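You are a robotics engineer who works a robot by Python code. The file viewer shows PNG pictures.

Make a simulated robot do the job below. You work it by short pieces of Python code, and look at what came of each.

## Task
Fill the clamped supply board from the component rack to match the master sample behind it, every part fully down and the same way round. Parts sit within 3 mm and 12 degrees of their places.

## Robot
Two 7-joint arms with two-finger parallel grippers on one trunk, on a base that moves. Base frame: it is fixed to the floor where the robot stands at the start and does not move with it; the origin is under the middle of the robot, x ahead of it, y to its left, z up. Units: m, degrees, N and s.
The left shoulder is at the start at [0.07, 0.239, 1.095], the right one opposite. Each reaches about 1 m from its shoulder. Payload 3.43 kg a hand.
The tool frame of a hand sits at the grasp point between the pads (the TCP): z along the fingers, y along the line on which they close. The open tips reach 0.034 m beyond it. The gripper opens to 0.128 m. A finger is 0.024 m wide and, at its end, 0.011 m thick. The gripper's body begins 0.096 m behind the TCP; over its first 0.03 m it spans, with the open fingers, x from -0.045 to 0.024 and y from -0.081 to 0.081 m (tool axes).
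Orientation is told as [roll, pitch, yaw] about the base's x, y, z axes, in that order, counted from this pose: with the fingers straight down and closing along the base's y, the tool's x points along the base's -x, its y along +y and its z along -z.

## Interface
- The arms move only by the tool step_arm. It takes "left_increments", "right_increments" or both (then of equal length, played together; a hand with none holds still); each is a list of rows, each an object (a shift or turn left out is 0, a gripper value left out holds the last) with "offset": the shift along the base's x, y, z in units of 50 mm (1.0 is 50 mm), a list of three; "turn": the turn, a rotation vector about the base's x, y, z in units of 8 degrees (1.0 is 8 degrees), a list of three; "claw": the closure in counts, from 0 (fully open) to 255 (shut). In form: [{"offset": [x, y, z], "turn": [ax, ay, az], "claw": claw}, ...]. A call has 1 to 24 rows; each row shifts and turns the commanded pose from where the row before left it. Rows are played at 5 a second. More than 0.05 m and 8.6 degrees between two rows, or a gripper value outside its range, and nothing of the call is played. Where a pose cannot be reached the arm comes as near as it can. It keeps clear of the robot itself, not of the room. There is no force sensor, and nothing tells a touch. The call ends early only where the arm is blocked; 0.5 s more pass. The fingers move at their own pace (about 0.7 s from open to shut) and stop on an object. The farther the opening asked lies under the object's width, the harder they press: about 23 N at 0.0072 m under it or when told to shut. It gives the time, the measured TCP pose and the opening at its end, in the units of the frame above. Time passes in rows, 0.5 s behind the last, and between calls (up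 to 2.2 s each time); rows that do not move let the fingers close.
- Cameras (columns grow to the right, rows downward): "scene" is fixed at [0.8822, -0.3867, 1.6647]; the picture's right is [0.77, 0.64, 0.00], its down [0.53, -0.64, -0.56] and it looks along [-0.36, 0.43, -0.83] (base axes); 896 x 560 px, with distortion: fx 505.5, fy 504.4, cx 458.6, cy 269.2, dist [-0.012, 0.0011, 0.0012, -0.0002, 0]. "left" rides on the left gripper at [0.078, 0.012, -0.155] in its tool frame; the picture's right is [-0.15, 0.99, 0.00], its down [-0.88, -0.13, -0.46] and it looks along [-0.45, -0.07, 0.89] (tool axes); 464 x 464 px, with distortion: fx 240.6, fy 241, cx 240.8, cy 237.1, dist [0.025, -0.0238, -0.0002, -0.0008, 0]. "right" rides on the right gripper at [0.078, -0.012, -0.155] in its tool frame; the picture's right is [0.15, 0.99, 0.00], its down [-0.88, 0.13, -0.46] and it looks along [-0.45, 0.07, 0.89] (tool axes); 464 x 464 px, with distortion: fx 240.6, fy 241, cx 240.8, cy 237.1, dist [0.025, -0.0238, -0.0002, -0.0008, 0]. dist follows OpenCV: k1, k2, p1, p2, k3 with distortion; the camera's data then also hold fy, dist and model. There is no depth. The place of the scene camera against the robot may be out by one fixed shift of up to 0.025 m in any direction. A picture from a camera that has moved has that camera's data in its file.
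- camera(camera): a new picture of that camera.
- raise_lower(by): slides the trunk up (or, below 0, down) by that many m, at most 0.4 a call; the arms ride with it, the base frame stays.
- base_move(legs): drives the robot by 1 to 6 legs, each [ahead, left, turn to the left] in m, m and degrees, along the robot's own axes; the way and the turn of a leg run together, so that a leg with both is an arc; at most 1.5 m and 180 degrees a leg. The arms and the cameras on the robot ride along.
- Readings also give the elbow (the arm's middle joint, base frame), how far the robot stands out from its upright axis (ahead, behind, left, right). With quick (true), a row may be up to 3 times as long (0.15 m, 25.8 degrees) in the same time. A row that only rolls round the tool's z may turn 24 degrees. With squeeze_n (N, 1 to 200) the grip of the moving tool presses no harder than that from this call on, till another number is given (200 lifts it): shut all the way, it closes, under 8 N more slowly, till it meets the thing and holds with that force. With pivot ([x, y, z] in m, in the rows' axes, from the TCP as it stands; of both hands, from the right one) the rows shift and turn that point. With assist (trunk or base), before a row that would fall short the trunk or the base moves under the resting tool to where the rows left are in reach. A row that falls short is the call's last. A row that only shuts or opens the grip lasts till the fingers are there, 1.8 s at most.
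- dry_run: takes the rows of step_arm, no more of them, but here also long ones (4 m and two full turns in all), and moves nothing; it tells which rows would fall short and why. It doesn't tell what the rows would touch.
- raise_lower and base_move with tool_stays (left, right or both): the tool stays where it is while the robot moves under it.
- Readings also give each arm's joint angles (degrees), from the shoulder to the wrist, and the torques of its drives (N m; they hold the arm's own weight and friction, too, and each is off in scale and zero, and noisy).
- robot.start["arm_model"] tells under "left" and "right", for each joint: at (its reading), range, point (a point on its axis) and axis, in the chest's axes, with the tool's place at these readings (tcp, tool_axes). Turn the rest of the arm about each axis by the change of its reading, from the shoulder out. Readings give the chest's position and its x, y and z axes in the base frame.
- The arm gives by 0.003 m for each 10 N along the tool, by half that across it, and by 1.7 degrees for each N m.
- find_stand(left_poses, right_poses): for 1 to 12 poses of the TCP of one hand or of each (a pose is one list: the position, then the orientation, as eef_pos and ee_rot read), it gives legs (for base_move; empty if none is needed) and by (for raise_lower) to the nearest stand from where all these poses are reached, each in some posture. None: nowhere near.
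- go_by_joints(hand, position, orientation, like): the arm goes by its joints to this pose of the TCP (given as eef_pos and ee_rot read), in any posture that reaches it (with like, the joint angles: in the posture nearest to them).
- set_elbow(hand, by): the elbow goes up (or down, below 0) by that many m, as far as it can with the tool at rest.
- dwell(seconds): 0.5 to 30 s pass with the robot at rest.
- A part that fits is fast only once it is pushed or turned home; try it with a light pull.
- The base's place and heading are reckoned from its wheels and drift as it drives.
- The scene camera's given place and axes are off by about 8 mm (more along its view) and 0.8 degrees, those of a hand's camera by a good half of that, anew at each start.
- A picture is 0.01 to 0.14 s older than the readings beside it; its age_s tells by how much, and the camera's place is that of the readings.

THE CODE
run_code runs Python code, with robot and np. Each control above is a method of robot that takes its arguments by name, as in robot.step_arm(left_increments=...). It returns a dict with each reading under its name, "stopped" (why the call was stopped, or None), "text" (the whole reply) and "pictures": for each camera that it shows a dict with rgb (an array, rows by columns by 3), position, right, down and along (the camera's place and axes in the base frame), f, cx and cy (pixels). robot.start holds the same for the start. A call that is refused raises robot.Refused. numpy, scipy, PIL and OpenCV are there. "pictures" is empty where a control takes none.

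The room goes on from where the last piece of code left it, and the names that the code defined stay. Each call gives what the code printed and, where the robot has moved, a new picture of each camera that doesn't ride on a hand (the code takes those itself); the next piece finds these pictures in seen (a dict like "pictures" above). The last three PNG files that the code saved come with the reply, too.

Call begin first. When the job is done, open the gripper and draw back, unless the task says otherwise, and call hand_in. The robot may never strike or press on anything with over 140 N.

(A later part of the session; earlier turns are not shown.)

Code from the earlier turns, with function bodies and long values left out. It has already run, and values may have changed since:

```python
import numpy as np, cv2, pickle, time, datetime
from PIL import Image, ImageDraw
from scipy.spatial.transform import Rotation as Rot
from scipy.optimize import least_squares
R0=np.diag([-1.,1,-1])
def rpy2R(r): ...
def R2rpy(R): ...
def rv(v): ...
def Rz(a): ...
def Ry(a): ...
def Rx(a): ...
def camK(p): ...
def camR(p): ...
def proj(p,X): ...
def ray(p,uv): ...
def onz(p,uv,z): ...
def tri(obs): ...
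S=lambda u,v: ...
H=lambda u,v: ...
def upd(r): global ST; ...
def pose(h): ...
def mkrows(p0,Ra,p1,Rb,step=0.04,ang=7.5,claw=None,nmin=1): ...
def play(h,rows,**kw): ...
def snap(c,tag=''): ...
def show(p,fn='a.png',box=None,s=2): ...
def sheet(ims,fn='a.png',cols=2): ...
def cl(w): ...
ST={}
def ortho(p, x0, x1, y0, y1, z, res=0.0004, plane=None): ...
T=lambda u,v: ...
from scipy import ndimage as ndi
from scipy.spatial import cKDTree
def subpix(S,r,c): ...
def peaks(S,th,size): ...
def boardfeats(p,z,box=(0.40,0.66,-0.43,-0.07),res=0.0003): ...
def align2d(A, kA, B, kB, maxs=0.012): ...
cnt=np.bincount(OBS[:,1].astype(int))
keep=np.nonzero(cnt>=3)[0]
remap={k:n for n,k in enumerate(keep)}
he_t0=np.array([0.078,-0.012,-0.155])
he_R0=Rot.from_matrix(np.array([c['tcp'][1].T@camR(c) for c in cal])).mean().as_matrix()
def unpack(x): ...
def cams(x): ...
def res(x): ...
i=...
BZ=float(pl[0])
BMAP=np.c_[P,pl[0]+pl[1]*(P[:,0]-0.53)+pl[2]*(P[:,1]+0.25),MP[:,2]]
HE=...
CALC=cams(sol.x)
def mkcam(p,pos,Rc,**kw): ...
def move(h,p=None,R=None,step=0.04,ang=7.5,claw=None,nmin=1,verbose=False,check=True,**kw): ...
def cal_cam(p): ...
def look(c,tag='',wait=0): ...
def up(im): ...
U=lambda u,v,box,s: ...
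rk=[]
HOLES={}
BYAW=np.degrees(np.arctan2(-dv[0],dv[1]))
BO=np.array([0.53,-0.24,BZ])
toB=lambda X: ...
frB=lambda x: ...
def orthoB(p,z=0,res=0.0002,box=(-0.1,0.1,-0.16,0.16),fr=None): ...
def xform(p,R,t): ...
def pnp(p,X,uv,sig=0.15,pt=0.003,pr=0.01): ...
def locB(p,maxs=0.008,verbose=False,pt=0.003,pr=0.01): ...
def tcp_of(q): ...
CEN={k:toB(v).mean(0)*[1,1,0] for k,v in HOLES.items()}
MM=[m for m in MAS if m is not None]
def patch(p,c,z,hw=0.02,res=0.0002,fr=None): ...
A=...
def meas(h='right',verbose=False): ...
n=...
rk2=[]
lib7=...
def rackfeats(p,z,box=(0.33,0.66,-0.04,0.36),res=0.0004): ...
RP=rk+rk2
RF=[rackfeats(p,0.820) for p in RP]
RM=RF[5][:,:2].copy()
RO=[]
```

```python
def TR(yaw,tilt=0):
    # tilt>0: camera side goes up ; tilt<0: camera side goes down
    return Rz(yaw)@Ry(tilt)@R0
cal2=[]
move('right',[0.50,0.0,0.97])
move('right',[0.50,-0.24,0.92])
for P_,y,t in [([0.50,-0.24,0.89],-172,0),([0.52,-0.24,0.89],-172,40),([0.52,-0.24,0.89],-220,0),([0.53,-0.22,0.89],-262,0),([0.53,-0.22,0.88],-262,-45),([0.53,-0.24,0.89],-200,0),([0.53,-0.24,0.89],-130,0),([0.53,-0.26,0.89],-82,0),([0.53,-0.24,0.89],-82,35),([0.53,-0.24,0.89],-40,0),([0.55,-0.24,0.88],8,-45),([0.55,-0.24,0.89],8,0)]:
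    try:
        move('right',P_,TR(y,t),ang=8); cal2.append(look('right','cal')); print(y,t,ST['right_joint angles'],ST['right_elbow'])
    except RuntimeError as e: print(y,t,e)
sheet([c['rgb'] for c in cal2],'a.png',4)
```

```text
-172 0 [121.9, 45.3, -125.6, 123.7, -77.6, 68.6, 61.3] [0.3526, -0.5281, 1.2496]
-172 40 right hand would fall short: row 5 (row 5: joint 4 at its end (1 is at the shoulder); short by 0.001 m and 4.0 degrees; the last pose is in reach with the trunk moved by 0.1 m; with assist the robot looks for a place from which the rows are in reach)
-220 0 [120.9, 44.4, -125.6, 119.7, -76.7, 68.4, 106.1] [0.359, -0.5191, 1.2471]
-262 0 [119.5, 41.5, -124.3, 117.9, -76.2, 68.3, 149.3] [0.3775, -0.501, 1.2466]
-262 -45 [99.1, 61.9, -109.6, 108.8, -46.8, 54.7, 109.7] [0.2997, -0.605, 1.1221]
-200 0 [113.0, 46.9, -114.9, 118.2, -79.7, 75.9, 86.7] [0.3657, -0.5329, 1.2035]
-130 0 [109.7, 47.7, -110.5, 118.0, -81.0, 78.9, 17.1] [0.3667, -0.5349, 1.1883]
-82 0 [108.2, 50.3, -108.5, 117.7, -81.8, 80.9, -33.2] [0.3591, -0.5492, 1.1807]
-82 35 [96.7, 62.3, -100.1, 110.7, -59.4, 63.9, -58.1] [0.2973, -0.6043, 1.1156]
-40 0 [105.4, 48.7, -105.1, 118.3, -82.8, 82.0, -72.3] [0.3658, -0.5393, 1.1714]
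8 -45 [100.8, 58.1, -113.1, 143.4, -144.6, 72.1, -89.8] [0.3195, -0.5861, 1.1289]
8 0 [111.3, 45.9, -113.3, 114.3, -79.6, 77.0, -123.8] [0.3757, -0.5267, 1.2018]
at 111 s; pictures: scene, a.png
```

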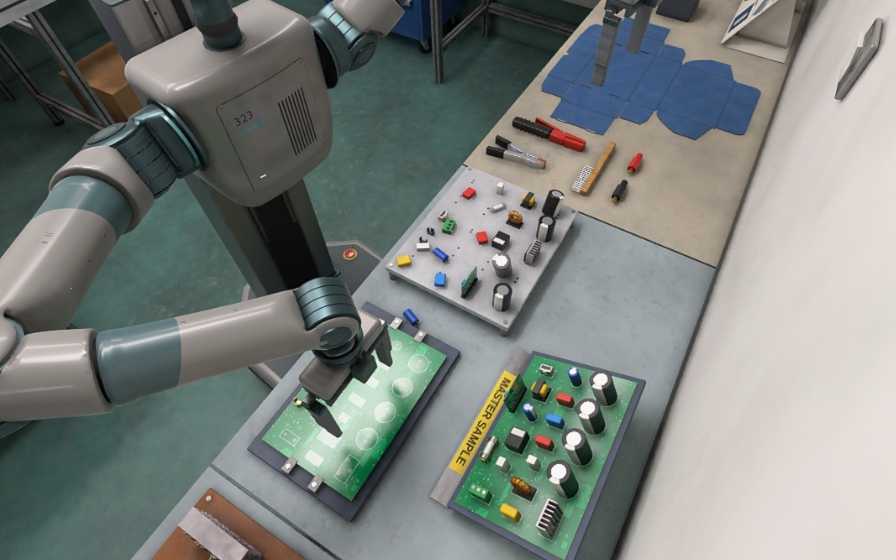

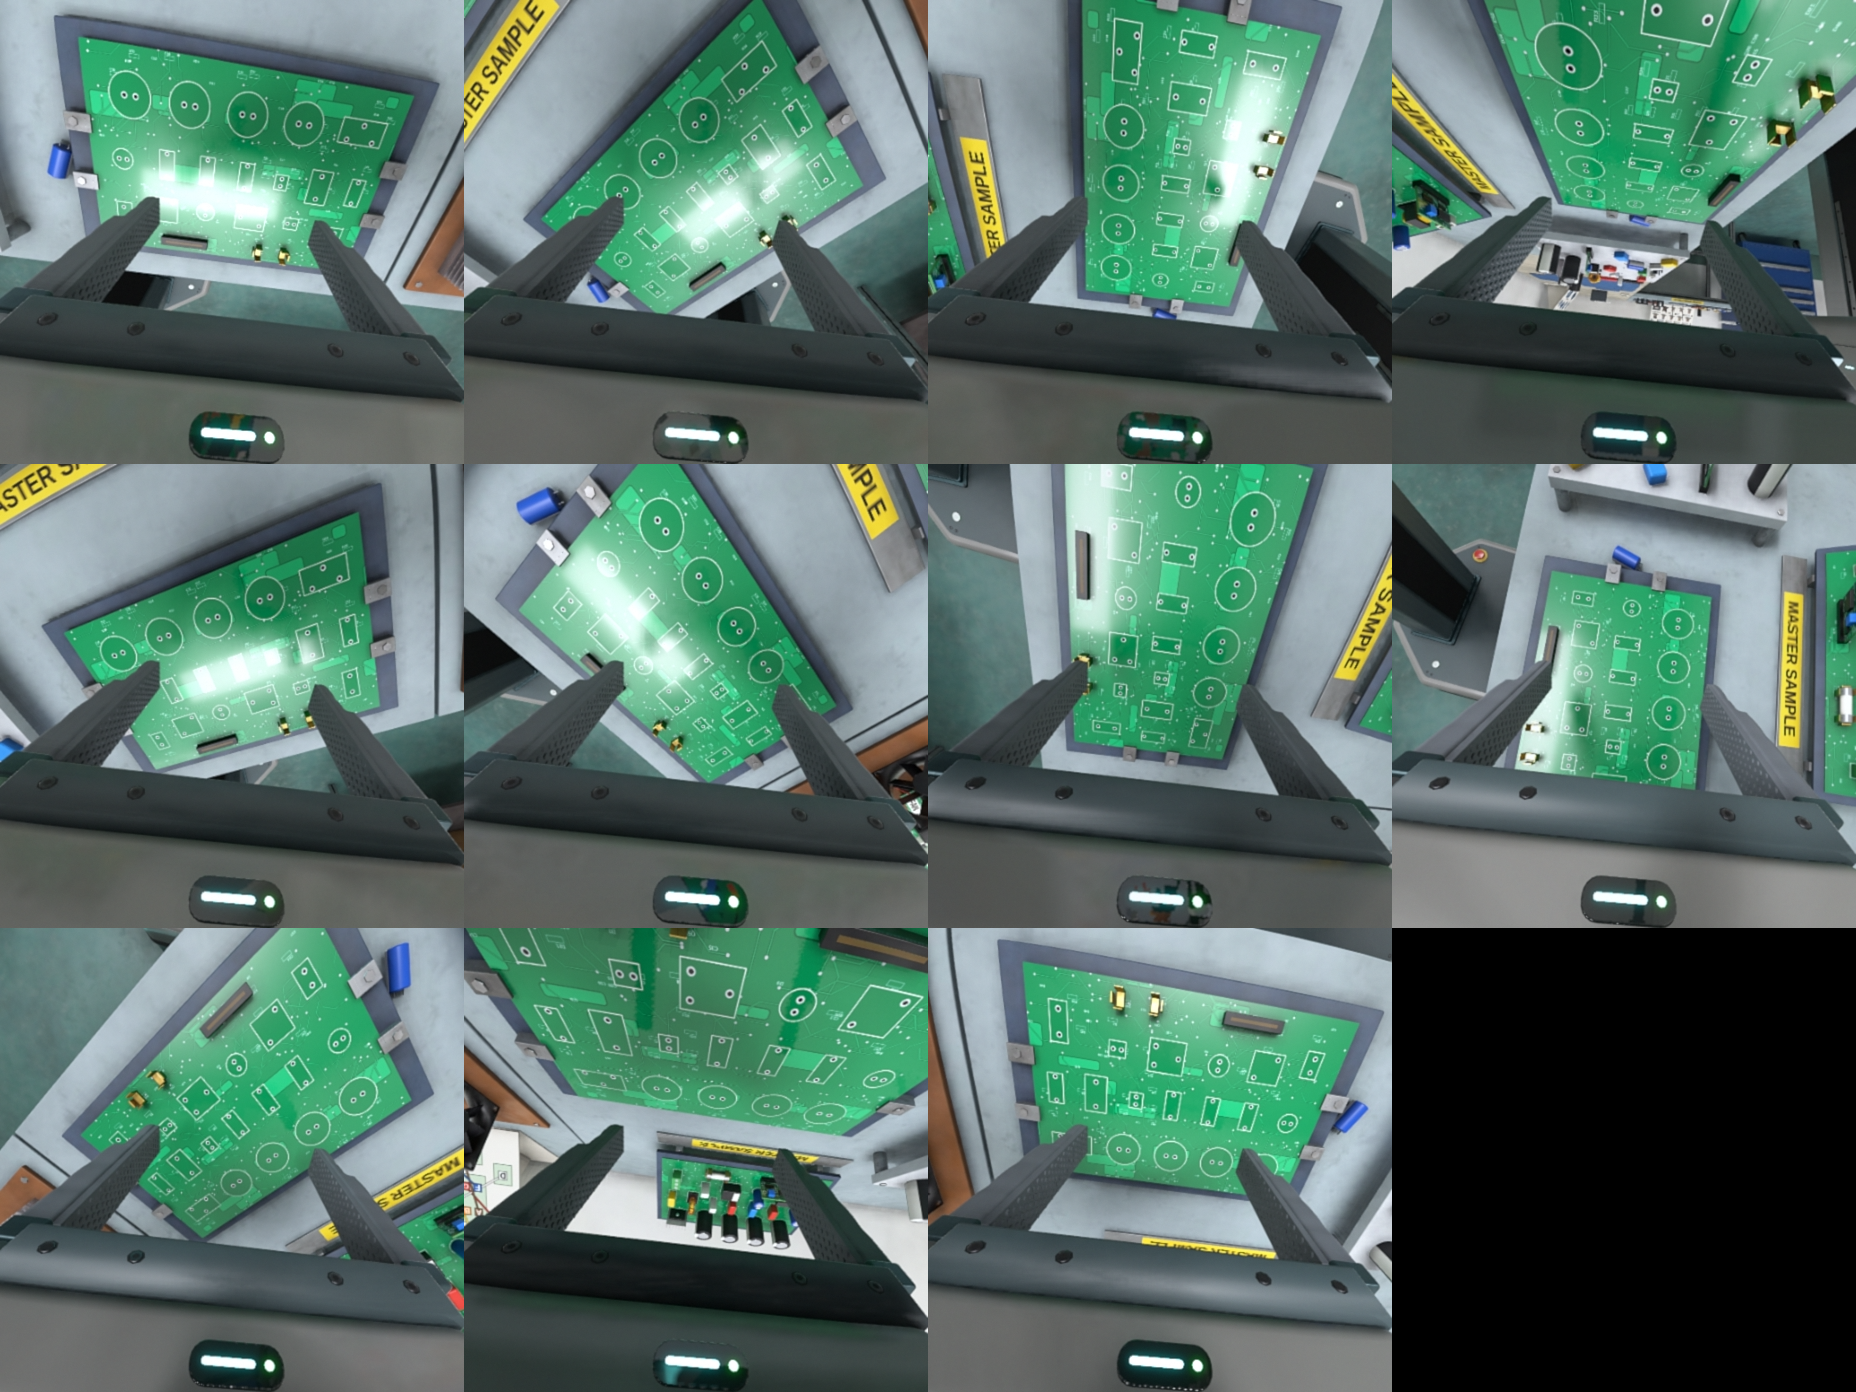

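```python
Q=list(CALC)
for c in cal2:
    try: Q.append(locB(c,maxs=0.012,verbose=True,pt=0.01,pr=0.03))
    except Exception as e: print(e)
def hres(x,full=False):
    ht=he_t0+x[:3]; hR=rv(x[3:6])@he_R0; Rw=rv(x[9:12]); out=[]
    for q in Q:
        c=Rw@((q['position']-BO)*(1+x[12]))+BO+x[6:9]; Rc=Rw@camR(q); R=Rc@hR.T; t=c-R@ht
        out.append(np.r_[(t-q['tcp'][0])/0.001,Rot.from_matrix(R@q['tcp'][1].T).as_rotvec()/0.0015])
    return np.array(out) if full else np.ravel(out)
s=least_squares(hres,np.zeros(13)); x=s.x; print('he',x[:3]*1e3,np.degrees(x[3:6]),'world',x[6:9]*1e3,np.degrees(x[9:12]),'scale',x[12])
E=hres(x,True)*[1,1,1,.086,.086,.086]
for q,e in zip(Q,E): print(e.round(2),q['q'])
print(E.std(0))
```

```text
loc n 88 rms 0.12 shift mm [ 3.61 -4.62 -0.91]
loc n 85 rms 0.14 shift mm [ 1.8  -5.14  0.53]
loc n 89 rms 0.14 shift mm [ 0.3  -4.79 -0.96]
loc n 62 rms 0.15 shift mm [ 0.14 -2.67 -1.19]
loc n 77 rms 0.15 shift mm [ 2.19 -4.66 -0.01]
loc n 79 rms 0.13 shift mm [ 4.61 -2.84 -0.65]
loc n 95 rms 0.13 shift mm [3.93 0.48 0.15]
loc n 70 rms 0.13 shift mm [3.31 0.4  0.21]
loc n 111 rms 0.12 shift mm [2.05 0.19 0.85]
loc n 78 rms 0.14 shift mm [-0.12 -1.77 -1.44]
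loc n 112 rms 0.11 shift mm [-0.66 -0.45 -1.9 ]
he [3.1836 3.9715 0.167 ] [ 0.3587  0.0817 -0.1043] world [-1.6363  2.3092 -0.6881] [ 0.0237 -0.0087 -0.2348] scale 0.007450151819977947
[ 0.17  0.45 -0.37 -0.03 -0.02 -0.01] [91.1, 50.0, -90.6, 120.2, -89.4, 89.9, -117.6]
[-0.63 -0.05  0.04 -0.03  0.01 -0.01] [90.5, 52.5, -90.0, 107.8, -89.8, 90.4, -132.5]
[ 0.05 -0.1   1.25  0.03  0.05 -0.02] [89.5, 37.8, -88.9, 107.8, -90.3, 91.0, -117.7]
[ 1.3   0.22  0.13  0.08 -0.06  0.07] [89.8, 48.0, -87.9, 114.8, -89.5, 91.8, -158.0]
[ 1.27  0.09  0.22  0.   -0.01  0.09] [89.2, 47.9, -86.6, 114.8, -89.5, 92.7, -172.3]
[ 0.06  0.58  0.36 -0.03 -0.01 -0.1 ] [87.6, 47.9, -85.1, 114.3, -90.1, 93.4, -57.4]
[-0.09 -0.57 -1.03  0.11 -0.13  0.01] [87.9, 40.9, -86.5, 95.7, -74.7, 103.4, -91.8]
[-1.02  1.04  0.56  0.01  0.02 -0.01] [86.7, 51.8, -85.4, 127.6, -109.8, 88.0, -73.1]
[-0.3   0.11 -0.16  0.   -0.03  0.03] [82.0, 55.8, -79.7, 111.2, -81.4, 78.8, -94.8]
[-0.11 -0.23 -0.99  0.04  0.2  -0.06] [95.6, 36.9, -98.6, 111.4, -93.3, 102.9, -75.0]
[-0.45  0.49  0.8   0.03  0.02 -0.01] [102.3, 46.4, -91.2, 110.9, -79.5, 94.0, -84.1]
[ 0.53  0.11  0.2  -0.05 -0.01 -0.02] [93.3, 49.9, -86.7, 119.6, -85.4, 94.1, -117.8]
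[-0.6  -0.77 -0.39 -0.09  0.12 -0.09] [121.9, 45.3, -125.6, 123.7, -77.6, 68.6, 61.3]
[-0.23 -0.65  0.85 -0.07  0.05  0.07] [120.9, 44.4, -125.6, 119.7, -76.7, 68.4, 106.1]
[ 0.31 -0.6  -0.71 -0.03  0.03 -0.03] [119.5, 41.5, -124.3, 117.9, -76.2, 68.3, 149.3]
[-0.28  0.67 -0.3  -0.16  0.05  0.07] [99.1, 61.9, -109.6, 108.8, -46.8, 54.7, 109.7]
[-0.16  0.17  0.18  0.13 -0.12  0.05] [113.0, 46.9, -114.9, 118.2, -79.7, 75.9, 86.7]
[ 0.29 -0.44 -0.42  0.13  0.04  0.04] [109.7, 47.7, -110.5, 118.0, -81.0, 78.9, 17.1]
[ 0.51  0.41  0.55 -0.04 -0.02 -0.04] [108.2, 50.3, -108.5, 117.7, -81.8, 80.9, -33.2]
[-0.46  0.42 -0.6  -0.09 -0.02  0.11] [96.7, 62.3, -100.1, 110.7, -59.4, 63.9, -58.1]
[ 0.27 -0.27  1.11  0.03  0.03 -0.11] [105.4, 48.7, -105.1, 118.3, -82.8, 82.0, -72.3]
[-0.36 -0.99  0.27  0.05 -0.11  0.  ] [100.8, 58.1, -113.1, 143.4, -144.6, 72.1, -89.8]
[-0.08 -0.1  -1.55 -0.03 -0.06 -0.01] [111.3, 45.9, -113.3, 114.3, -79.6, 77.0, -123.8]
[0.5413 0.5007 0.6911 0.0699 0.0719 0.0595]
at 111 s; pictures: none, as the robot has not moved
```

```python
Rw=rv(x[9:12]); BO_old=BO.copy(); sc=1+x[12]; tw=x[6:9].copy()
W=lambda X:((np.asarray(X)-BO_old)*sc)@Rw.T+BO_old+tw
HE['right']=(he_t0+x[:3],rv(x[3:6])@he_R0,HE['right'][2])
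BMAP[:,:3]=W(BMAP[:,:3]); HOLES={k:W(v) for k,v in HOLES.items()}
wc=lambda q:mkcam(q,W(q['position']),Rw@camR(q))
CALC=[wc(q) for q in Q]; MM=[wc(q) for q in MM]
BO=W(BO_old); BYAW+=np.degrees(x[11]); BR=Rz(BYAW); BZ=float(BMAP[:,2].mean()); BO[2]=BZ; print(BO,BYAW,np.ptp(BMAP[:,2]))
CEN={k:v*sc for k,v in CEN.items()}
RP=[cal_cam(p) for p in rk+rk2]; RF=[rackfeats(p,0.820) for p in RP]
RM=RF[5][:,:2].copy(); RO=[]
for i,f in enumerate(RF):
    A=f[:,:2]; dd=(RM[None]-A[:,None]).reshape(-1,2); dd=dd[np.abs(dd).max(1)<0.005]
    cnt=np.array([len(x) for x in cKDTree(dd).query_ball_point(dd,0.0012)]); A=A+dd[cKDTree(dd).query_ball_point(dd[cnt.argmax()],0.0012)].mean(0)
    d,j=cKDTree(RM).query(A)
    for k in range(len(f)):
        if d[k]<0.002: RO.append((i,j[k],*f[k,2:4]))
        else: RM=np.r_[RM,A[k:k+1]]; RO.append((i,len(RM)-1,*f[k,2:4]))
RO=np.array(RO); cnt=np.bincount(RO[:,1].astype(int)); keep=np.nonzero(cnt>=2)[0]; remap={k:n for n,k in enumerate(keep)}
RO=np.array([[o[0],remap[int(o[1])],o[2],o[3]] for o in RO if int(o[1]) in remap]); RM=RM[keep]; print(len(RM),cnt[keep])
BOB={}
for i,p in enumerate(RP):
    try:
        q=locB(p); f=boardfeats(q,BZ); d,j=cKDTree(BMAP[:,[0,1,3]]).query(f[:,[0,1,4]]); m=d<0.0006
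        if m.sum()>=12: BOB[i]=(BMAP[j[m],:3],f[m,2:4])
    except Exception as e: pass
print({i:len(v[0]) for i,v in BOB.items()})
ri=RO[:,0].astype(int); rj=RO[:,1].astype(int); n=len(RP)
def rcams(x):
    out=[]
    for i,c in enumerate(RP):
        d=x[1+6*i:7+6*i]; t,R=c['tcp']; out.append(cal_cam({**c,'tcp':(t+d[:3],rv(d[3:])@R)}))
    return out
def rres(x):
    X=np.c_[x[1+6*n:].reshape(-1,2),np.full(len(RM),x[0])]; r=[]
    for i,c in enumerate(rcams(x)):
        r.append((proj(c,X[rj[ri==i]])-RO[ri==i,2:]).ravel()/0.12)
        if i in BOB: r.append((proj(c,BOB[i][0])-BOB[i][1]).ravel()/0.15)
    d=x[1:1+6*n].reshape(n,6)
    return np.r_[np.concatenate(r),(d[:,:3]/0.0007).ravel(),(d[:,3:]/0.0012).ravel()]
s=least_squares(rres,np.r_[0.82,np.zeros(6*n),RM.ravel()],loss='soft_l1',x_scale='jac',max_nfev=30)
RZ=s.x[0]; RMAP=np.c_[s.x[1+6*n:].reshape(-1,2),np.full(len(RM),RZ)]; RC=rcams(s.x); print('RZ',RZ,'med',np.median(abs(s.fun)))
print(np.c_[s.x[1:1+6*n].reshape(n,6)[:,:3]*1e3,np.degrees(s.x[1:1+6*n].reshape(n,6)[:,3:])].round(2))
print((toB(RMAP)*1e3).round(1)[:,:2].tolist())
A=[]
for c in RC:
    im,uv=orthoB(c,RZ-BZ+0.012,0.00025,(-0.12,0.18,0.23,0.59)); im=im.astype(float); ok=(uv.min(-1)>2)&(uv[...,0]<461)&(uv[...,1]<300); im[~ok]=np.nan; A.append(im)
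Image.fromarray(np.nan_to_num(np.nanmedian(np.array(A),0)).astype(np.uint8)).save('a.png')
pickle.dump((BMAP,HE,HOLES,BO,BYAW,CEN,RMAP,RZ),open('calib.pkl','wb'))
```

```text
[ 0.5284 -0.2377  0.8005] 8.071995334665703 0.0001700887801314721
14 [13 14 14 14 13 13 12 12 10  7  4  4 12  2]
{0: 49, 2: 21, 3: 81, 4: 40, 7: 34, 10: 13, 11: 54, 12: 25}
RZ 0.8227426710552476 med 0.5647920665236938
[[-0.42 -0.13 -0.54  0.    0.1  -0.01]
 [-1.1   1.23  0.38  0.14  0.14 -0.04]
 [-0.27 -0.15  0.69 -0.05  0.09 -0.24]
 [-0.13  0.05  0.48 -0.15  0.    0.05]
 [ 0.23 -0.46  0.15 -0.11 -0.08 -0.01]
 [-0.07  0.27  0.32  0.06  0.03 -0.06]
 [ 2.01  1.15 -0.12  0.13  0.1  -0.18]
 [-0.22 -1.19 -1.22 -0.14  0.06 -0.2 ]
 [ 0.41  1.61 -0.35  0.16  0.05 -0.03]
 [ 1.07  2.33 -1.05  0.03  0.03 -0.11]
 [-0.16 -0.45  0.05  0.03  0.04 -0.11]
 [ 0.81 -0.84 -1.56 -0.1  -0.15 -0.15]
 [ 0.63 -0.26 -0.25 -0.03 -0.06 -0.23]
 [ 1.37  0.31  0.11  0.06 -0.1  -0.09]]
[[59.6, 360.1], [-11.4, 286.9], [-11.3, 337.5], [-11.3, 360.3], [-11.1, 410.9], [-11.1, 418.6], [-11.0, 470.5], [-10.9, 490.7], [-82.2, 294.6], [-82.0, 469.3], [-81.9, 542.9], [-81.9, 550.5], [59.5, 337.4], [130.5, 353.7]]
at 111 s; pictures: a.png
```

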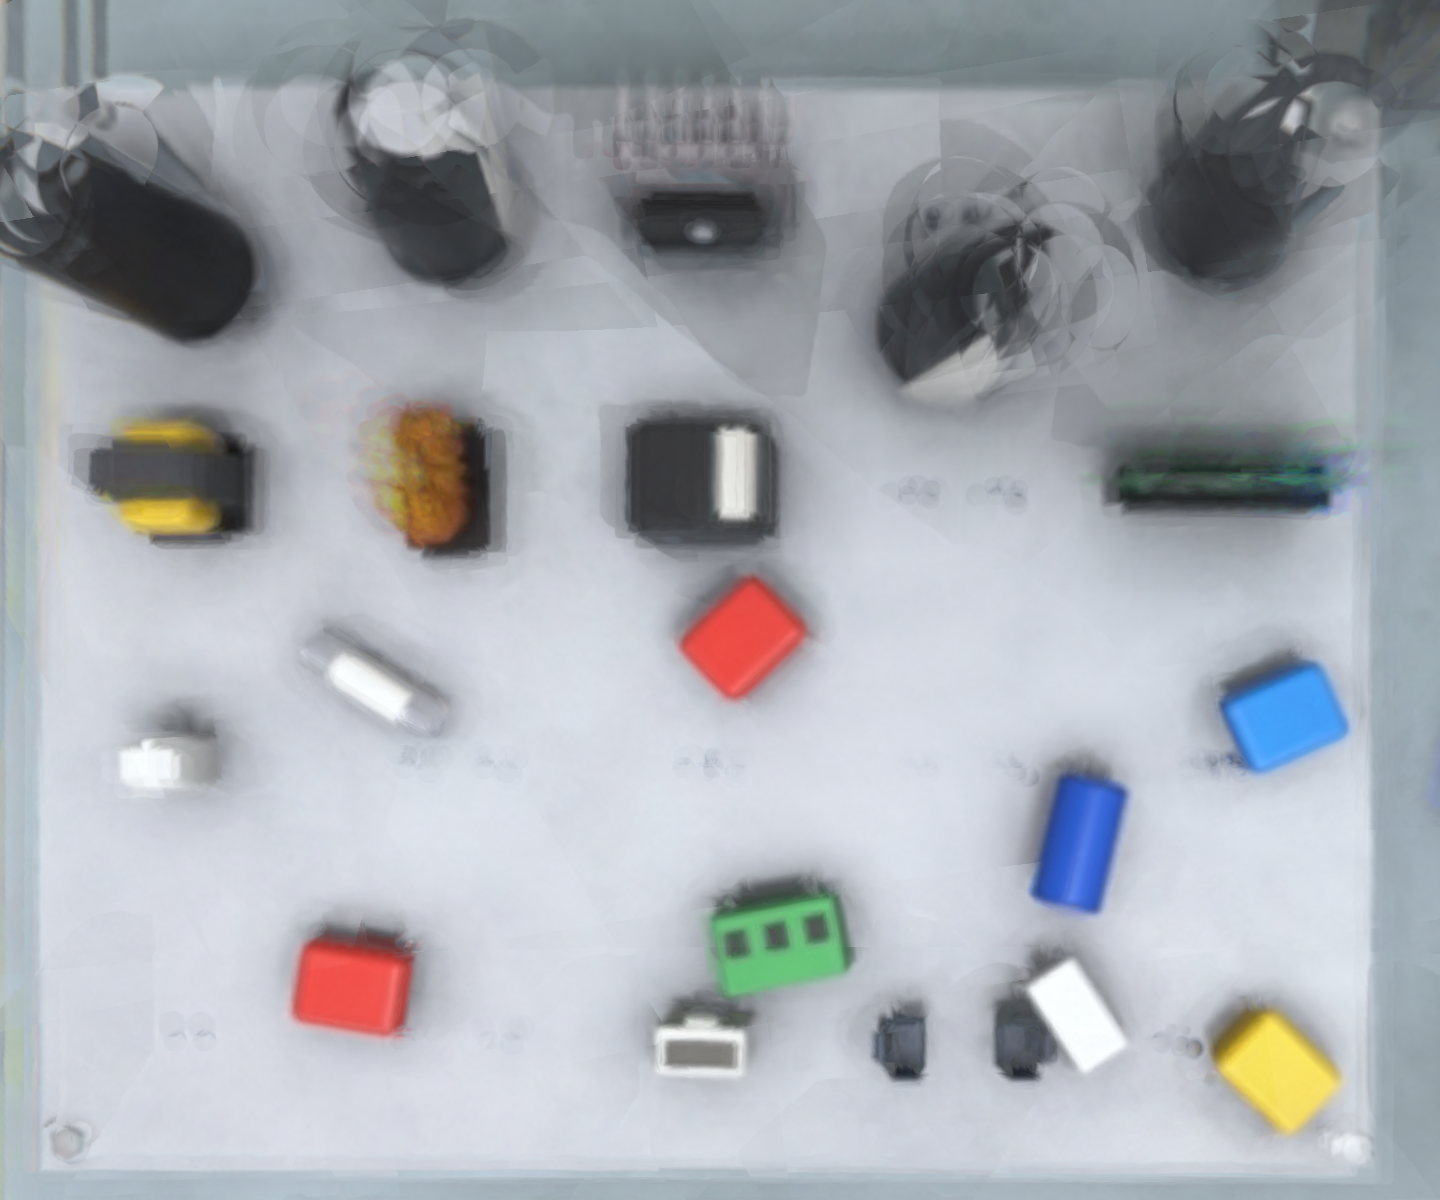

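```python
m2b=lambda c,r,z:frB([0.18-r*0.00025,0.59-c*0.00025,RZ-BZ+z])
RK0={'redA':m2b(352,985,.006),'redB':m2b(742,637,.006),'blue':m2b(1284,716,.006),'yel':m2b(1277,1070,.006),'term':m2b(778,942,.006),'whL':m2b(1077,1015,.006),'elA':m2b(1080,843,.008),'fuse':m2b(372,680,.005),'elB':np.array([0.486,-0.056,0.787]),'whS':frB([-0.011,0.5467,RZ-BZ+.012]),
     'capA':m2b(170,260,.025),'capC':m2b(960,310,.025)}
def crop(p,X,half=0.026,size=260,over=None):
    u=proj(p,X); dep=(np.asarray(X)-p['position'])@camR(p)[:,2]; hw=half/dep*p['f']*1.0; s=size/(2*hw)
    # rotated by 180 so that it looks upright
    M=np.array([[-s,0,s*u[0]+size/2-.5],[0,-s,s*u[1]+size/2-.5]])
    im=Image.fromarray(cv2.warpAffine(p['rgb'],M,(size,size),flags=cv2.INTER_CUBIC))
    if over is not None:
        d=ImageDraw.Draw(im)
        for pts,col in over:
            if len(pts)==0: continue
            for a in proj(p,np.array(pts).reshape(-1,3))@M[:,:2].T+M[:,2]: d.rectangle([a[0]-.5,a[1]-.5,a[0]+.5,a[1]+.5],fill=col)
    return im
def best(X,n=7,L=None):
    L=L or RC; o=[]
    for i,p in enumerate(L):
        u=proj(p,X)
        if 15<u[0]<449 and 15<u[1]<290: o.append((np.linalg.norm(X-p['position']),i))
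    o=[i for d,i in sorted(o)]
    return sorted(o[:n-2]+o[n-2:][::-1][:2]) if len(o)>n else sorted(o)
def rowsheet(keys,fn,n=7,half=0.026):
    ims=[]
    for k in keys:
        ii=best(RK0[k],n); row=[crop(RC[i],RK0[k],half) for i in ii]
        for im,i in zip(row,ii): ImageDraw.Draw(im).text((3,3),'%s %d'%(k,i),fill='red')
        ims+=row+[Image.new('RGB',(260,260))]*(n-len(row))
    sheet(ims,fn,n)
rowsheet(['redA','redB','blue','yel','term'],'a.png'); rowsheet(['whL','elA','elB','fuse','whS'],'b.png'); rowsheet(['capA','capC'],'c.png',half=0.045)
```

```text
at 111 s; pictures: a.png, b.png, c.png
```

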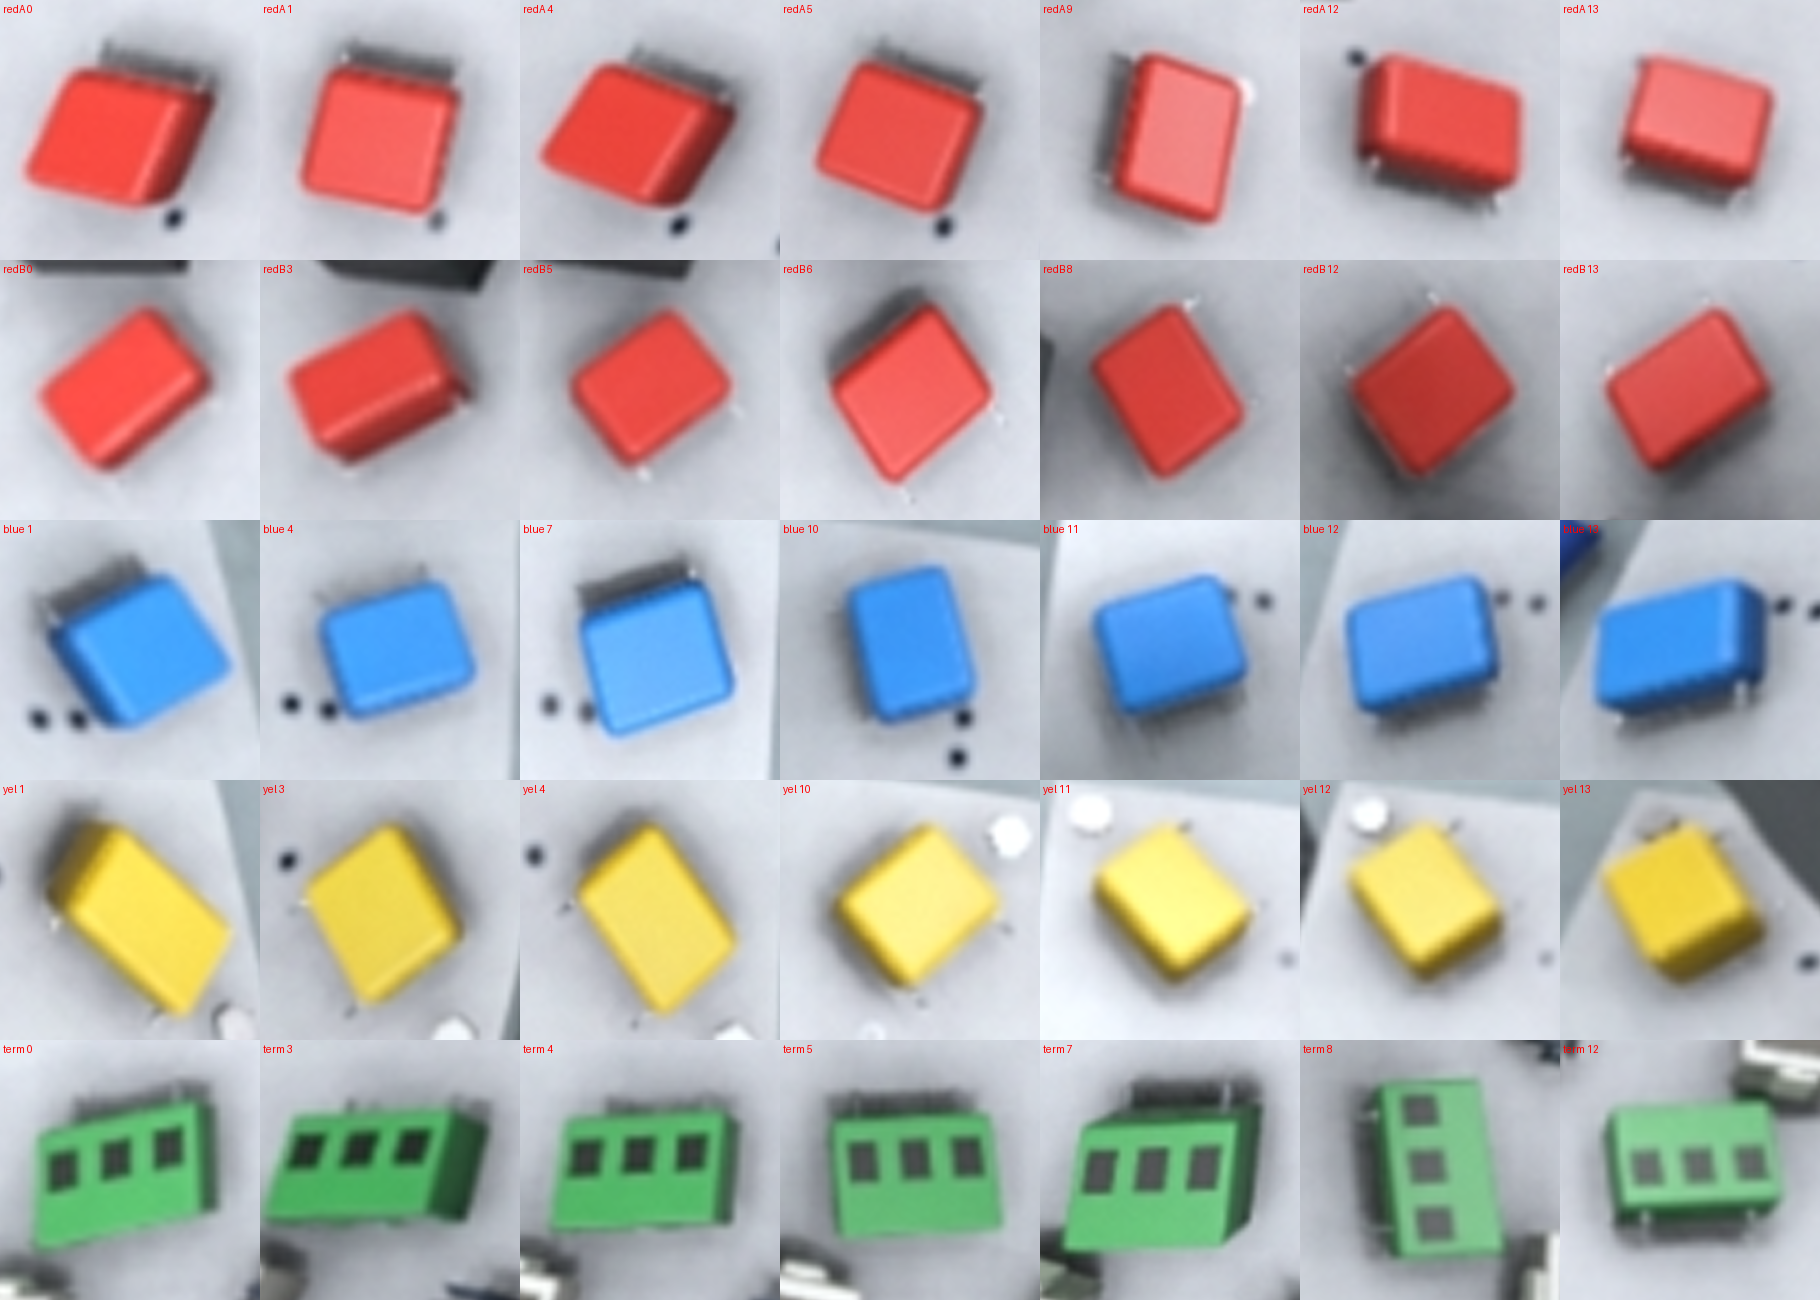

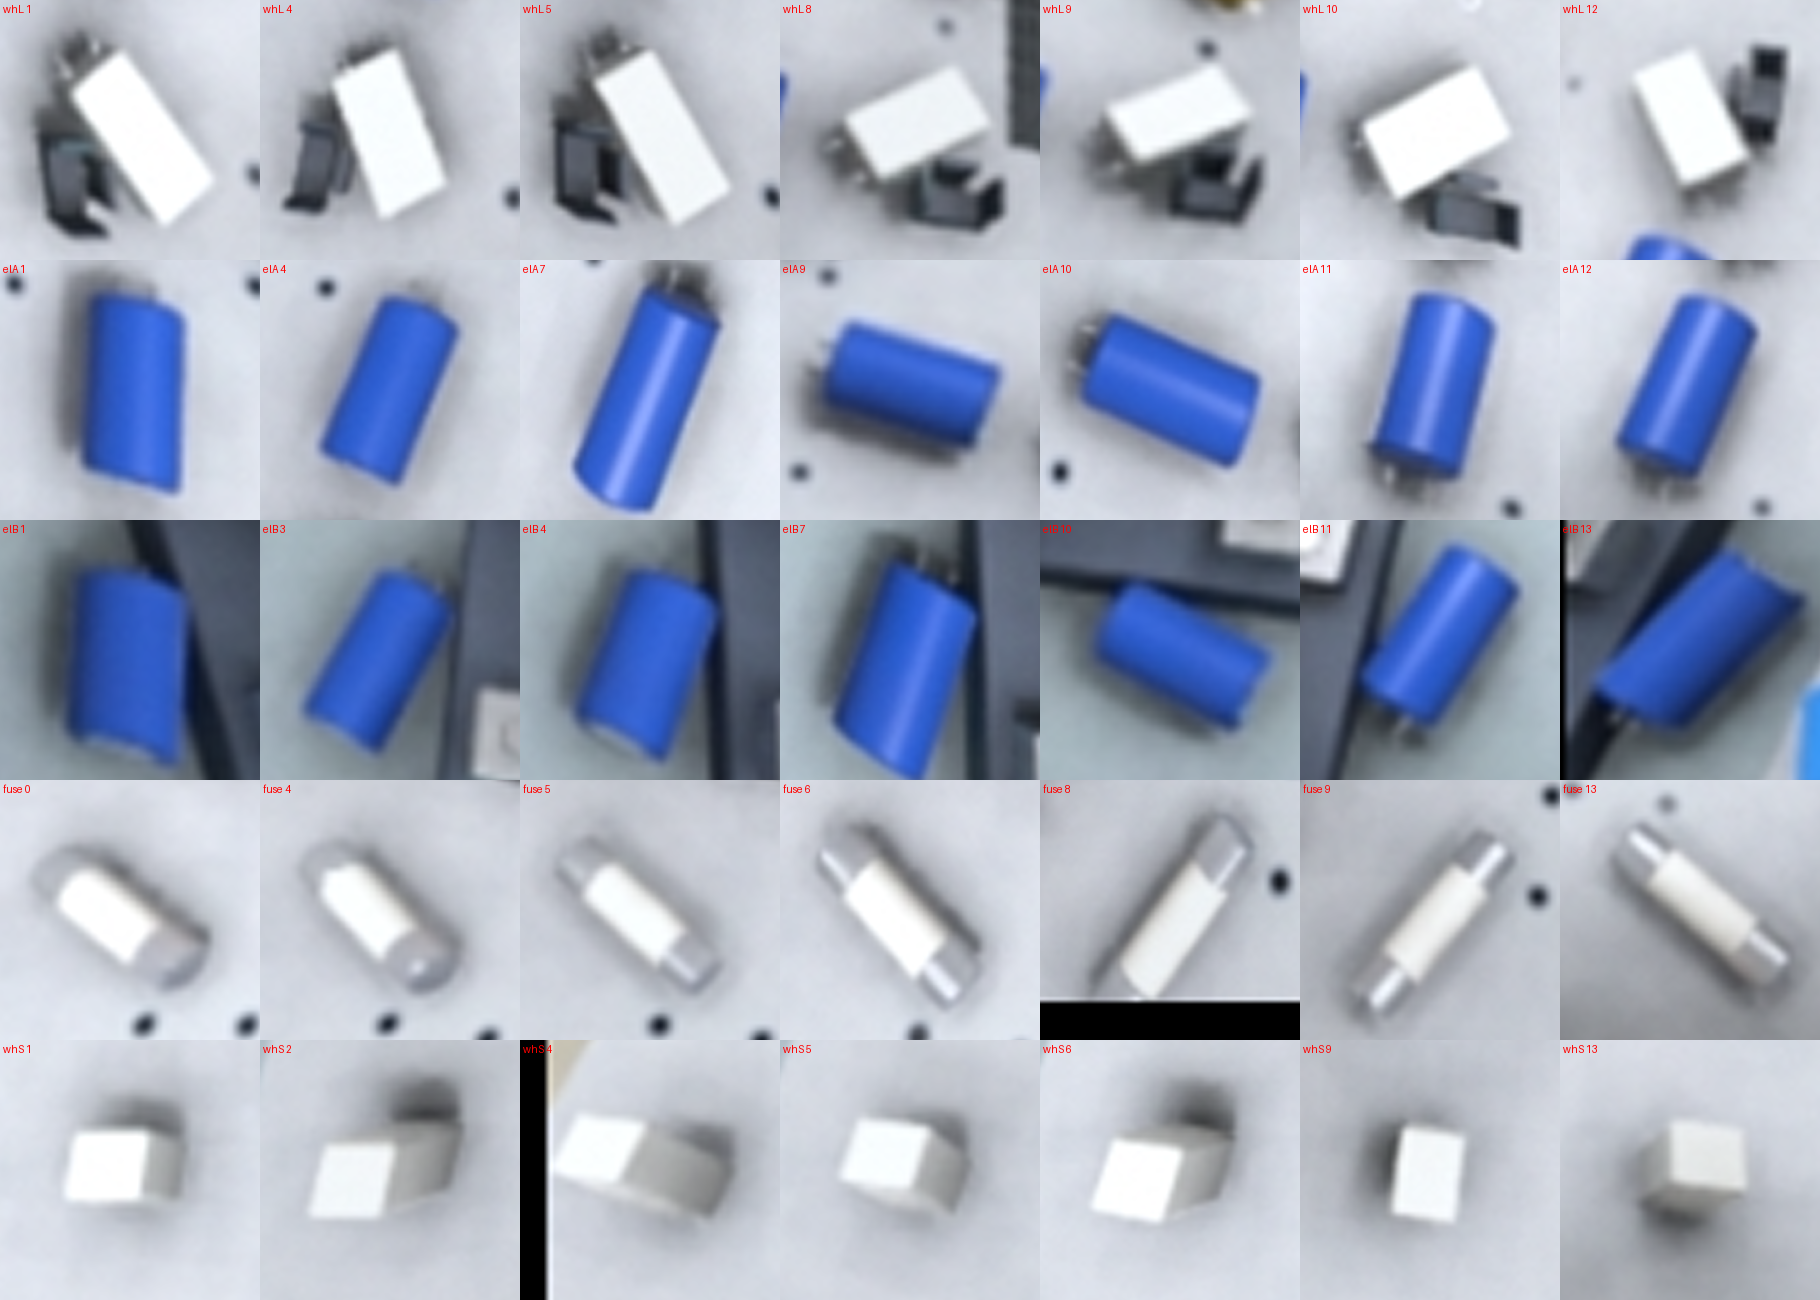

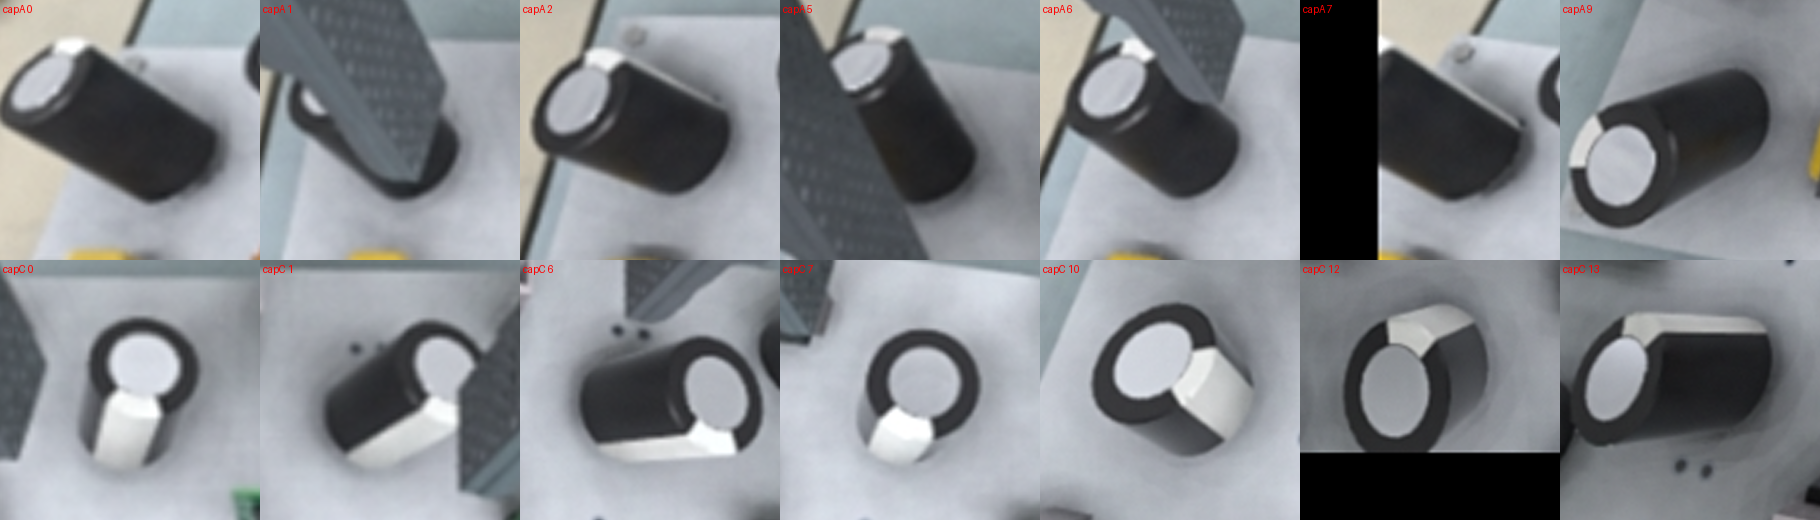

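```python
lib8=r'''
from scipy.spatial import ConvexHull
def _fib(n):
    i=np.arange(n)+.5; z=1-2*i/n; a=i*2.399963; r=np.sqrt(1-z*z); return np.c_[r*np.cos(a),r*np.sin(a),z]
_SPH=np.r_[_fib(120),np.eye(3),-np.eye(3)]
_SG=np.array([[a,b,c] for a in(-1,1) for b in(-1,1) for c in(-1,1)],float)
_BE=[(i,j) for i in range(8) for j in range(i+1,8) if np.abs(_SG[i]-_SG[j]).sum()==2]
def Box(sx,sy,z0,z1,cx=0,cy=0,cre=True,fit=True):
    return dict(v=(_SG*[sx/2,sy/2,(z1-z0)/2]+[cx,cy,(z0+z1)/2])*1e-3,e=_BE if cre else [],fit=fit)
def RBox(sx,sy,z0,z1,r,cx=0,cy=0,fit=True):
    v=np.concatenate([g*[sx/2-r,sy/2-r,(z1-z0)/2-r]+r*_SPH[(_SPH*g>=-1e-9).all(1)] for g in _SG])
    return dict(v=(v+[cx,cy,(z0+z1)/2])*1e-3,e=[],fit=fit)
def Lathe(prof,n=40,rings=(),axis='z',c=(0,0,0),fit=True):
    a=np.arange(n)*2*np.pi/n; v=np.concatenate([np.c_[r*np.cos(a),r*np.sin(a),np.full(n,z)] for r,z in prof])
    if axis=='y': v=v[:,[0,2,1]]
    if axis=='x': v=v[:,[2,0,1]]
    return dict(v=(v+c)*1e-3,e=[(k*n+i,k*n+(i+1)%n) for k in rings for i in range(n)],fit=fit)
def Lines(pts,closed=True):
    n=len(pts); return dict(v=np.array(pts,float)*1e-3,e=[(i,(i+1)%n) for i in range(n if closed else n-1)],flat=True,fit=True)
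def hull_eq(v):
    h=ConvexHull(v,qhull_options='QJ'); return h.equations
def hidden(X,c,eqs,shr=0.00025):
    # X: N points, c: eye; true where the segment passes the inside of a hull
    D=c-X; out=np.zeros(len(X),bool)
    for E,s in eqs:
        a=X@E[:,:3].T+E[:,3]+s; b=D@E[:,:3].T
        with np.errstate(divide='ignore',invalid='ignore'): t=-a/b
        t0=np.where(b<0,t,-np.inf).max(1); t1=np.where(b>0,t,np.inf).min(1)
        out|=(np.maximum(t0,0)<np.minimum(t1,1))
    return out
def finger_hulls(op):
    out=[]
    for s in(-1,1):
        for pr in ([(0.034,0.0112,0.0),(0.0,0.0125,0.0),(-0.096,0.014,0.0)],):
            v=[]
            for z,w,th in FING:
                v+=[[a*w,s*(op/2+b*th),z] for a in(-1,1) for b in(0,1)]
            out.append(np.array(v))
    out.append(_SG*[0.036,0.083,0.02]+[-0.010,0,-0.116])
    return out
FING=[(0.034,0.012,0.011),(0.0,0.012,0.018),(-0.096,0.014,0.028)]
def samples(shapes,p,R,t,eqs,occ=True,sp=1.5):
    c=R.T@(p['position']-t); out=[]; Rc=camR(p); eq=[(e,0.00022) for e in eqs]
    if occ and 'open' in p:
        tt,Rt=tcp_of(p); eq+=[(hull_eq((f@Rt.T+tt-t)@R),-0.0011) for f in finger_hulls(p['open'])]
    for si,s in enumerate(shapes):
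        if not s['fit']: continue
        V=s['v']; cc=(V@R.T+t-p['position'])@Rc; n=cc[:,:2]/cc[:,2:]*p['f']; ed=set(tuple(sorted(e)) for e in s['e'])
        if not s.get('flat'):
            h=ConvexHull(n).vertices; ed|={tuple(sorted(e)) for e in zip(h,np.roll(h,-1))}
        for i,j in ed:
            L=np.linalg.norm(n[i]-n[j]); m=max(1,int(round(L/sp)))
            if L<1e-3: continue
            for k in range(m): out.append((si,i,j,(k+.5)/m,L/m/sp))
    S=np.array(out); X,_=spts(shapes,S)
    return S[~hidden(X,c,eq)]
def spts(shapes,S):
    off=np.cumsum([0]+[len(s['v']) for s in shapes]); V=np.concatenate([s['v'] for s in shapes]); o=off[S[:,0].astype(int)]
    A=V[o+S[:,1].astype(int)]; B=V[o+S[:,2].astype(int)]
    return A+(B-A)*S[:,3:4],B-A
def search(p,uv,nr,rng,chan=None):
    ds=np.arange(-rng-1,rng+1.01,0.25); tg=np.c_[-nr[:,1],nr[:,0]]; img=p['rgb'].astype(np.float32); pr=0
    for k in(-0.8,0,0.8):
        q=(uv[:,None]+nr[:,None]*ds[None,:,None]+tg[:,None]*k).astype(np.float32)
        pr=pr+cv2.remap(img,q[...,0],q[...,1],cv2.INTER_CUBIC)/3
    if chan is not None: pr=pr@np.array(chan,np.float32).T
    g=np.linalg.norm(ndi.gaussian_filter1d(pr,1.6,axis=1,order=1),axis=-1)*4
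    sc=g*np.exp(-0.5*(ds/rng)**2); loc=(g>=np.roll(g,1,1))&(g>=np.roll(g,-1,1)); loc[:,np.abs(ds)>rng]=False
    sc=sc*loc; k=sc.argmax(1); k=np.clip(k,1,len(ds)-2); i=np.arange(len(k))
    a,b,c=g[i,k-1],g[i,k],g[i,k+1]; den=a-2*b+c; d=ds[k]+0.25*np.where(den<0,0.5*(a-c)/np.minimum(den,-1e-9),0)
    w=np.clip(b/25,0,1)*(sc.max(1)>0)*(uv.min(1)>3)*(uv.max(1)<460)
    return d,w
def fit(model,par,views,R,t,free=(),sig=(0.01,0.01,0.01,1,1,1),rngs=(4,3,2,1.5,1.2),chan=None,occ=True,prior=None,frame=None,verbose=True,bias=0):
    # sig: prior sigmas (m, rad) along the axes of `frame` (default base); prior: (R,t) centre of the prior
    par=dict(par); R=R.copy(); t=np.array(t,float); Rp,tp=prior or (R.copy(),t.copy()); F=np.eye(3) if frame is None else frame; sig=np.array(sig,float)
    for rng in rngs:
        sh=model(**par); eqs=[hull_eq(s['v']) for s in sh if not s.get('flat')]; obs=[]
        for p in views:
            S=samples(sh,p,R,t,eqs,occ)
            if len(S)<3: continue
            X,D=spts(sh,S); Xw=X@R.T+t; uv=proj(p,Xw); tg=proj(p,Xw+D@R.T/np.linalg.norm(D,axis=1,keepdims=True)*1e-4)-uv
            tg/=np.linalg.norm(tg,axis=1,keepdims=True); nr=np.c_[tg[:,1],-tg[:,0]]
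            d,w=search(p,uv,nr,rng,chan); obs.append((p,S,uv+nr*d[:,None],nr,w*np.sqrt(np.minimum(S[:,4],1.5)),X))
        def un(x): return rv(x[3:6])@R,t+x[:3],{**par,**{k:par[k]+x[6+i]*1e3 for i,k in enumerate(free)}}
        def f(x):
            R_,t_,pa=un(x); s_=model(**pa) if free else None; r=[]
            for p,S,uv,nr,w,X in obs:
                if free: X=spts(s_,S)[0]
                r.append(((proj(p,X@R_.T+t_)-uv)*nr).sum(1)*w/0.3)
            r=np.concatenate(r); c=max(1,rng/2); r=np.sign(r)*c*np.sqrt(np.log1p((r/c)**2))
            return np.r_[r*0.6,F.T@(t_-tp)/sig[:3],F.T@Rot.from_matrix(R_@Rp.T).as_rotvec()/sig[3:],x[6:]/0.005]
        s=least_squares(f,np.zeros(6+len(free)),x_scale=[1e-3]*3+[0.05]*3+[1e-3]*len(free),max_nfev=12,diff_step=None)
        R,t,par=un(s.x)
    n=sum(len(o[1]) for o in obs); e=np.concatenate([np.abs(((proj(p,spts(model(**par),S)[0]@R.T+t)-uv)*nr).sum(1))[w>0.3] for p,S,uv,nr,w,X in obs])
    try: sd=np.sqrt(np.diag(np.linalg.inv(s.jac.T@s.jac)))
    except Exception: sd=np.zeros(6)
    if verbose: print('fit n',n,'good',len(e),'med px %.2f'%np.median(e),'sd mm',(sd[:3]*1e3).round(2),'deg',np.degrees(sd[3:6]).round(1),{k:round(float(par[k]),2) for k in free})
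    return R,t,par
def overlay(model,par,p,R,t,half=0.026,size=260,occ=True,extra=None,cen=None):
    sh=model(**par); eqs=[hull_eq(s['v']) for s in sh if not s.get('flat')]; S=samples(sh,p,R,t,eqs,occ,sp=1.2)
    V=np.concatenate([s['v'] for s in sh]); c=R@((V.min(0)+V.max(0))/2)+t if cen is None else cen
    ov=[(spts(sh,S)[0]@R.T+t,(255,0,255))] if len(S) else []
    return crop(p,c,half,size,ov+(extra or []))
def m_film(L=26,T=12,H=20,r=2): return [RBox(L,T,0,H,r)]
def m_box(L=30,T=13,H=18.5): return [Box(L,T,0,H)]
def m_cyl(D=18,H=32,ch=0.8): return [Lathe([(D/2-ch,0),(D/2,ch),(D/2,H-ch),(D/2-ch,H)])]
def m_cap(D=35,H=50,ch=1.8,d=21.5): return [Lathe([(D/2-1,0),(D/2,1),(D/2,H-ch),(D/2-ch*.3,H-ch*.3),(D/2-ch,H),(d/2,H+0.1)],rings=(5,))]
def m_fuse(D=10.3,L=38,w=21): return [Lathe([(D/2,-L/2),(D/2,-w/2),(D/2,w/2),(D/2,L/2)],rings=(1,2),axis='y')]
def lying(az,roll=0):
    # part's z (its top) points to azimuth az; its +y points down (so -y is up)
    z=np.array([np.cos(np.radians(az)),np.sin(np.radians(az)),0]); y=np.array([0,0,-1.]); return np.c_[np.cross(y,z),y,z]@Rz(roll)
def vis(X,L):
    return [p for p in L if 10<proj(p,X)[0]<454 and 10<proj(p,X)[1]<295]
'''
open('lib8.py','w').write(lib8); exec(lib8)
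CH=[[1,-1,0],[0,1,-1],[-1,0,1]]
RKP={}; ims=[]
for k,az,mod,par,fr,ch in [('redA',174,m_film,dict(L=26,T=12,H=20,r=2),('L','T','H','r'),CH),('redB',42,m_film,dict(L=26,T=12,H=20,r=2),('L','T','H','r'),CH),('blue',-157,m_film,dict(L=26,T=12,H=20,r=2),('L','T','H','r'),CH),('yel',-47,m_film,dict(L=26,T=12,H=20,r=2),('L','T','H','r'),CH),
   ('term',-168,m_box,dict(L=30,T=13,H=18.5),('L','T','H'),None),('whL',-149,m_box,dict(L=14,T=12,H=25.5),('L','T','H'),None)]:
    R=lying(az+BYAW); t=RK0[k]-R[:,2]*par['H']/2e3; V=vis(RK0[k],RC); t1=time.time()
    R,t,par=fit(mod,par,V,R,t,free=fr,chan=ch); RKP[k]=(mod,par,R,t)
    print(k,t,'z above',(t[2]-RZ)*1e3,'top dir',R[:,2],'y',R[:,1],time.time()-t1)
    ims+=[overlay(mod,par,RC[i],R,t) for i in best(RK0[k],7)]
sheet(ims,'a.png',7)
```

```text
fit n 455 good 444 med px 0.16 sd mm [0.09 0.1  0.33] deg [1.6 1.6 0.4] {'L': 26.71, 'T': 13.51, 'H': 20.25, 'r': 3.93}
redA [0.4007 0.2507 0.8295] z above 6.8062436837865725 top dir [-0.9997  0.0256  0.0024] y [-0.0023  0.003  -1.    ] 1.4770135879516602
fit n 882 good 831 med px 0.13 sd mm [0.06 0.06 0.3 ] deg [1.3 1.4 0.3] {'L': 26.51, 'T': 11.39, 'H': 20.48, 'r': 3.97}
redB [0.4856 0.1577 0.8311] z above 8.384559713698447 top dir [0.618  0.7858 0.0253] y [ 0.0078  0.026  -0.9996] 2.732590675354004
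fit n 840 good 833 med px 0.18 sd mm [0.06 0.07 0.18] deg [0.8 0.9 0.3] {'L': 26.67, 'T': 6.33, 'H': 20.61, 'r': 3.83}
blue [0.4996 0.0335 0.8346] z above 11.849664798497251 top dir [-0.8406 -0.5357 -0.0803] y [ 0.0798  0.0242 -0.9965] 3.021851062774658
fit n 587 good 581 med px 0.21 sd mm [0.08 0.08 0.24] deg [0.7 1.  0.3] {'L': 26.76, 'T': 6.25, 'H': 20.7, 'r': 3.67}
yel [0.3948 0.0237 0.8344] z above 11.632601696995536 top dir [ 0.8058 -0.5909 -0.0395] y [-0.0147  0.0466 -0.9988] 2.313992738723755
fit n 1314 good 1190 med px 0.22 sd mm [0.04 0.05 0.15] deg [0.3 0.3 0.1] {'L': 30.64, 'T': 13.8, 'H': 19.67}
term [0.4267 0.1488 0.8308] z above 8.032720811751659 top dir [-0.945  -0.3268 -0.0147] y [ 0.0127  0.0081 -0.9999] 2.4393954277038574
fit n 1012 good 1012 med px 0.16 sd mm [0.05 0.05 0.15] deg [0.7 0.7 0.2] {'L': 13.85, 'T': 0.0, 'H': 25.95}
whL [0.4198 0.0783 0.835 ] z above 12.292083597465474 top dir [-0.7481 -0.6636  0.0009] y [-0.0117  0.0117 -0.9999] 2.116666316986084
at 111 s; pictures: a.png
```

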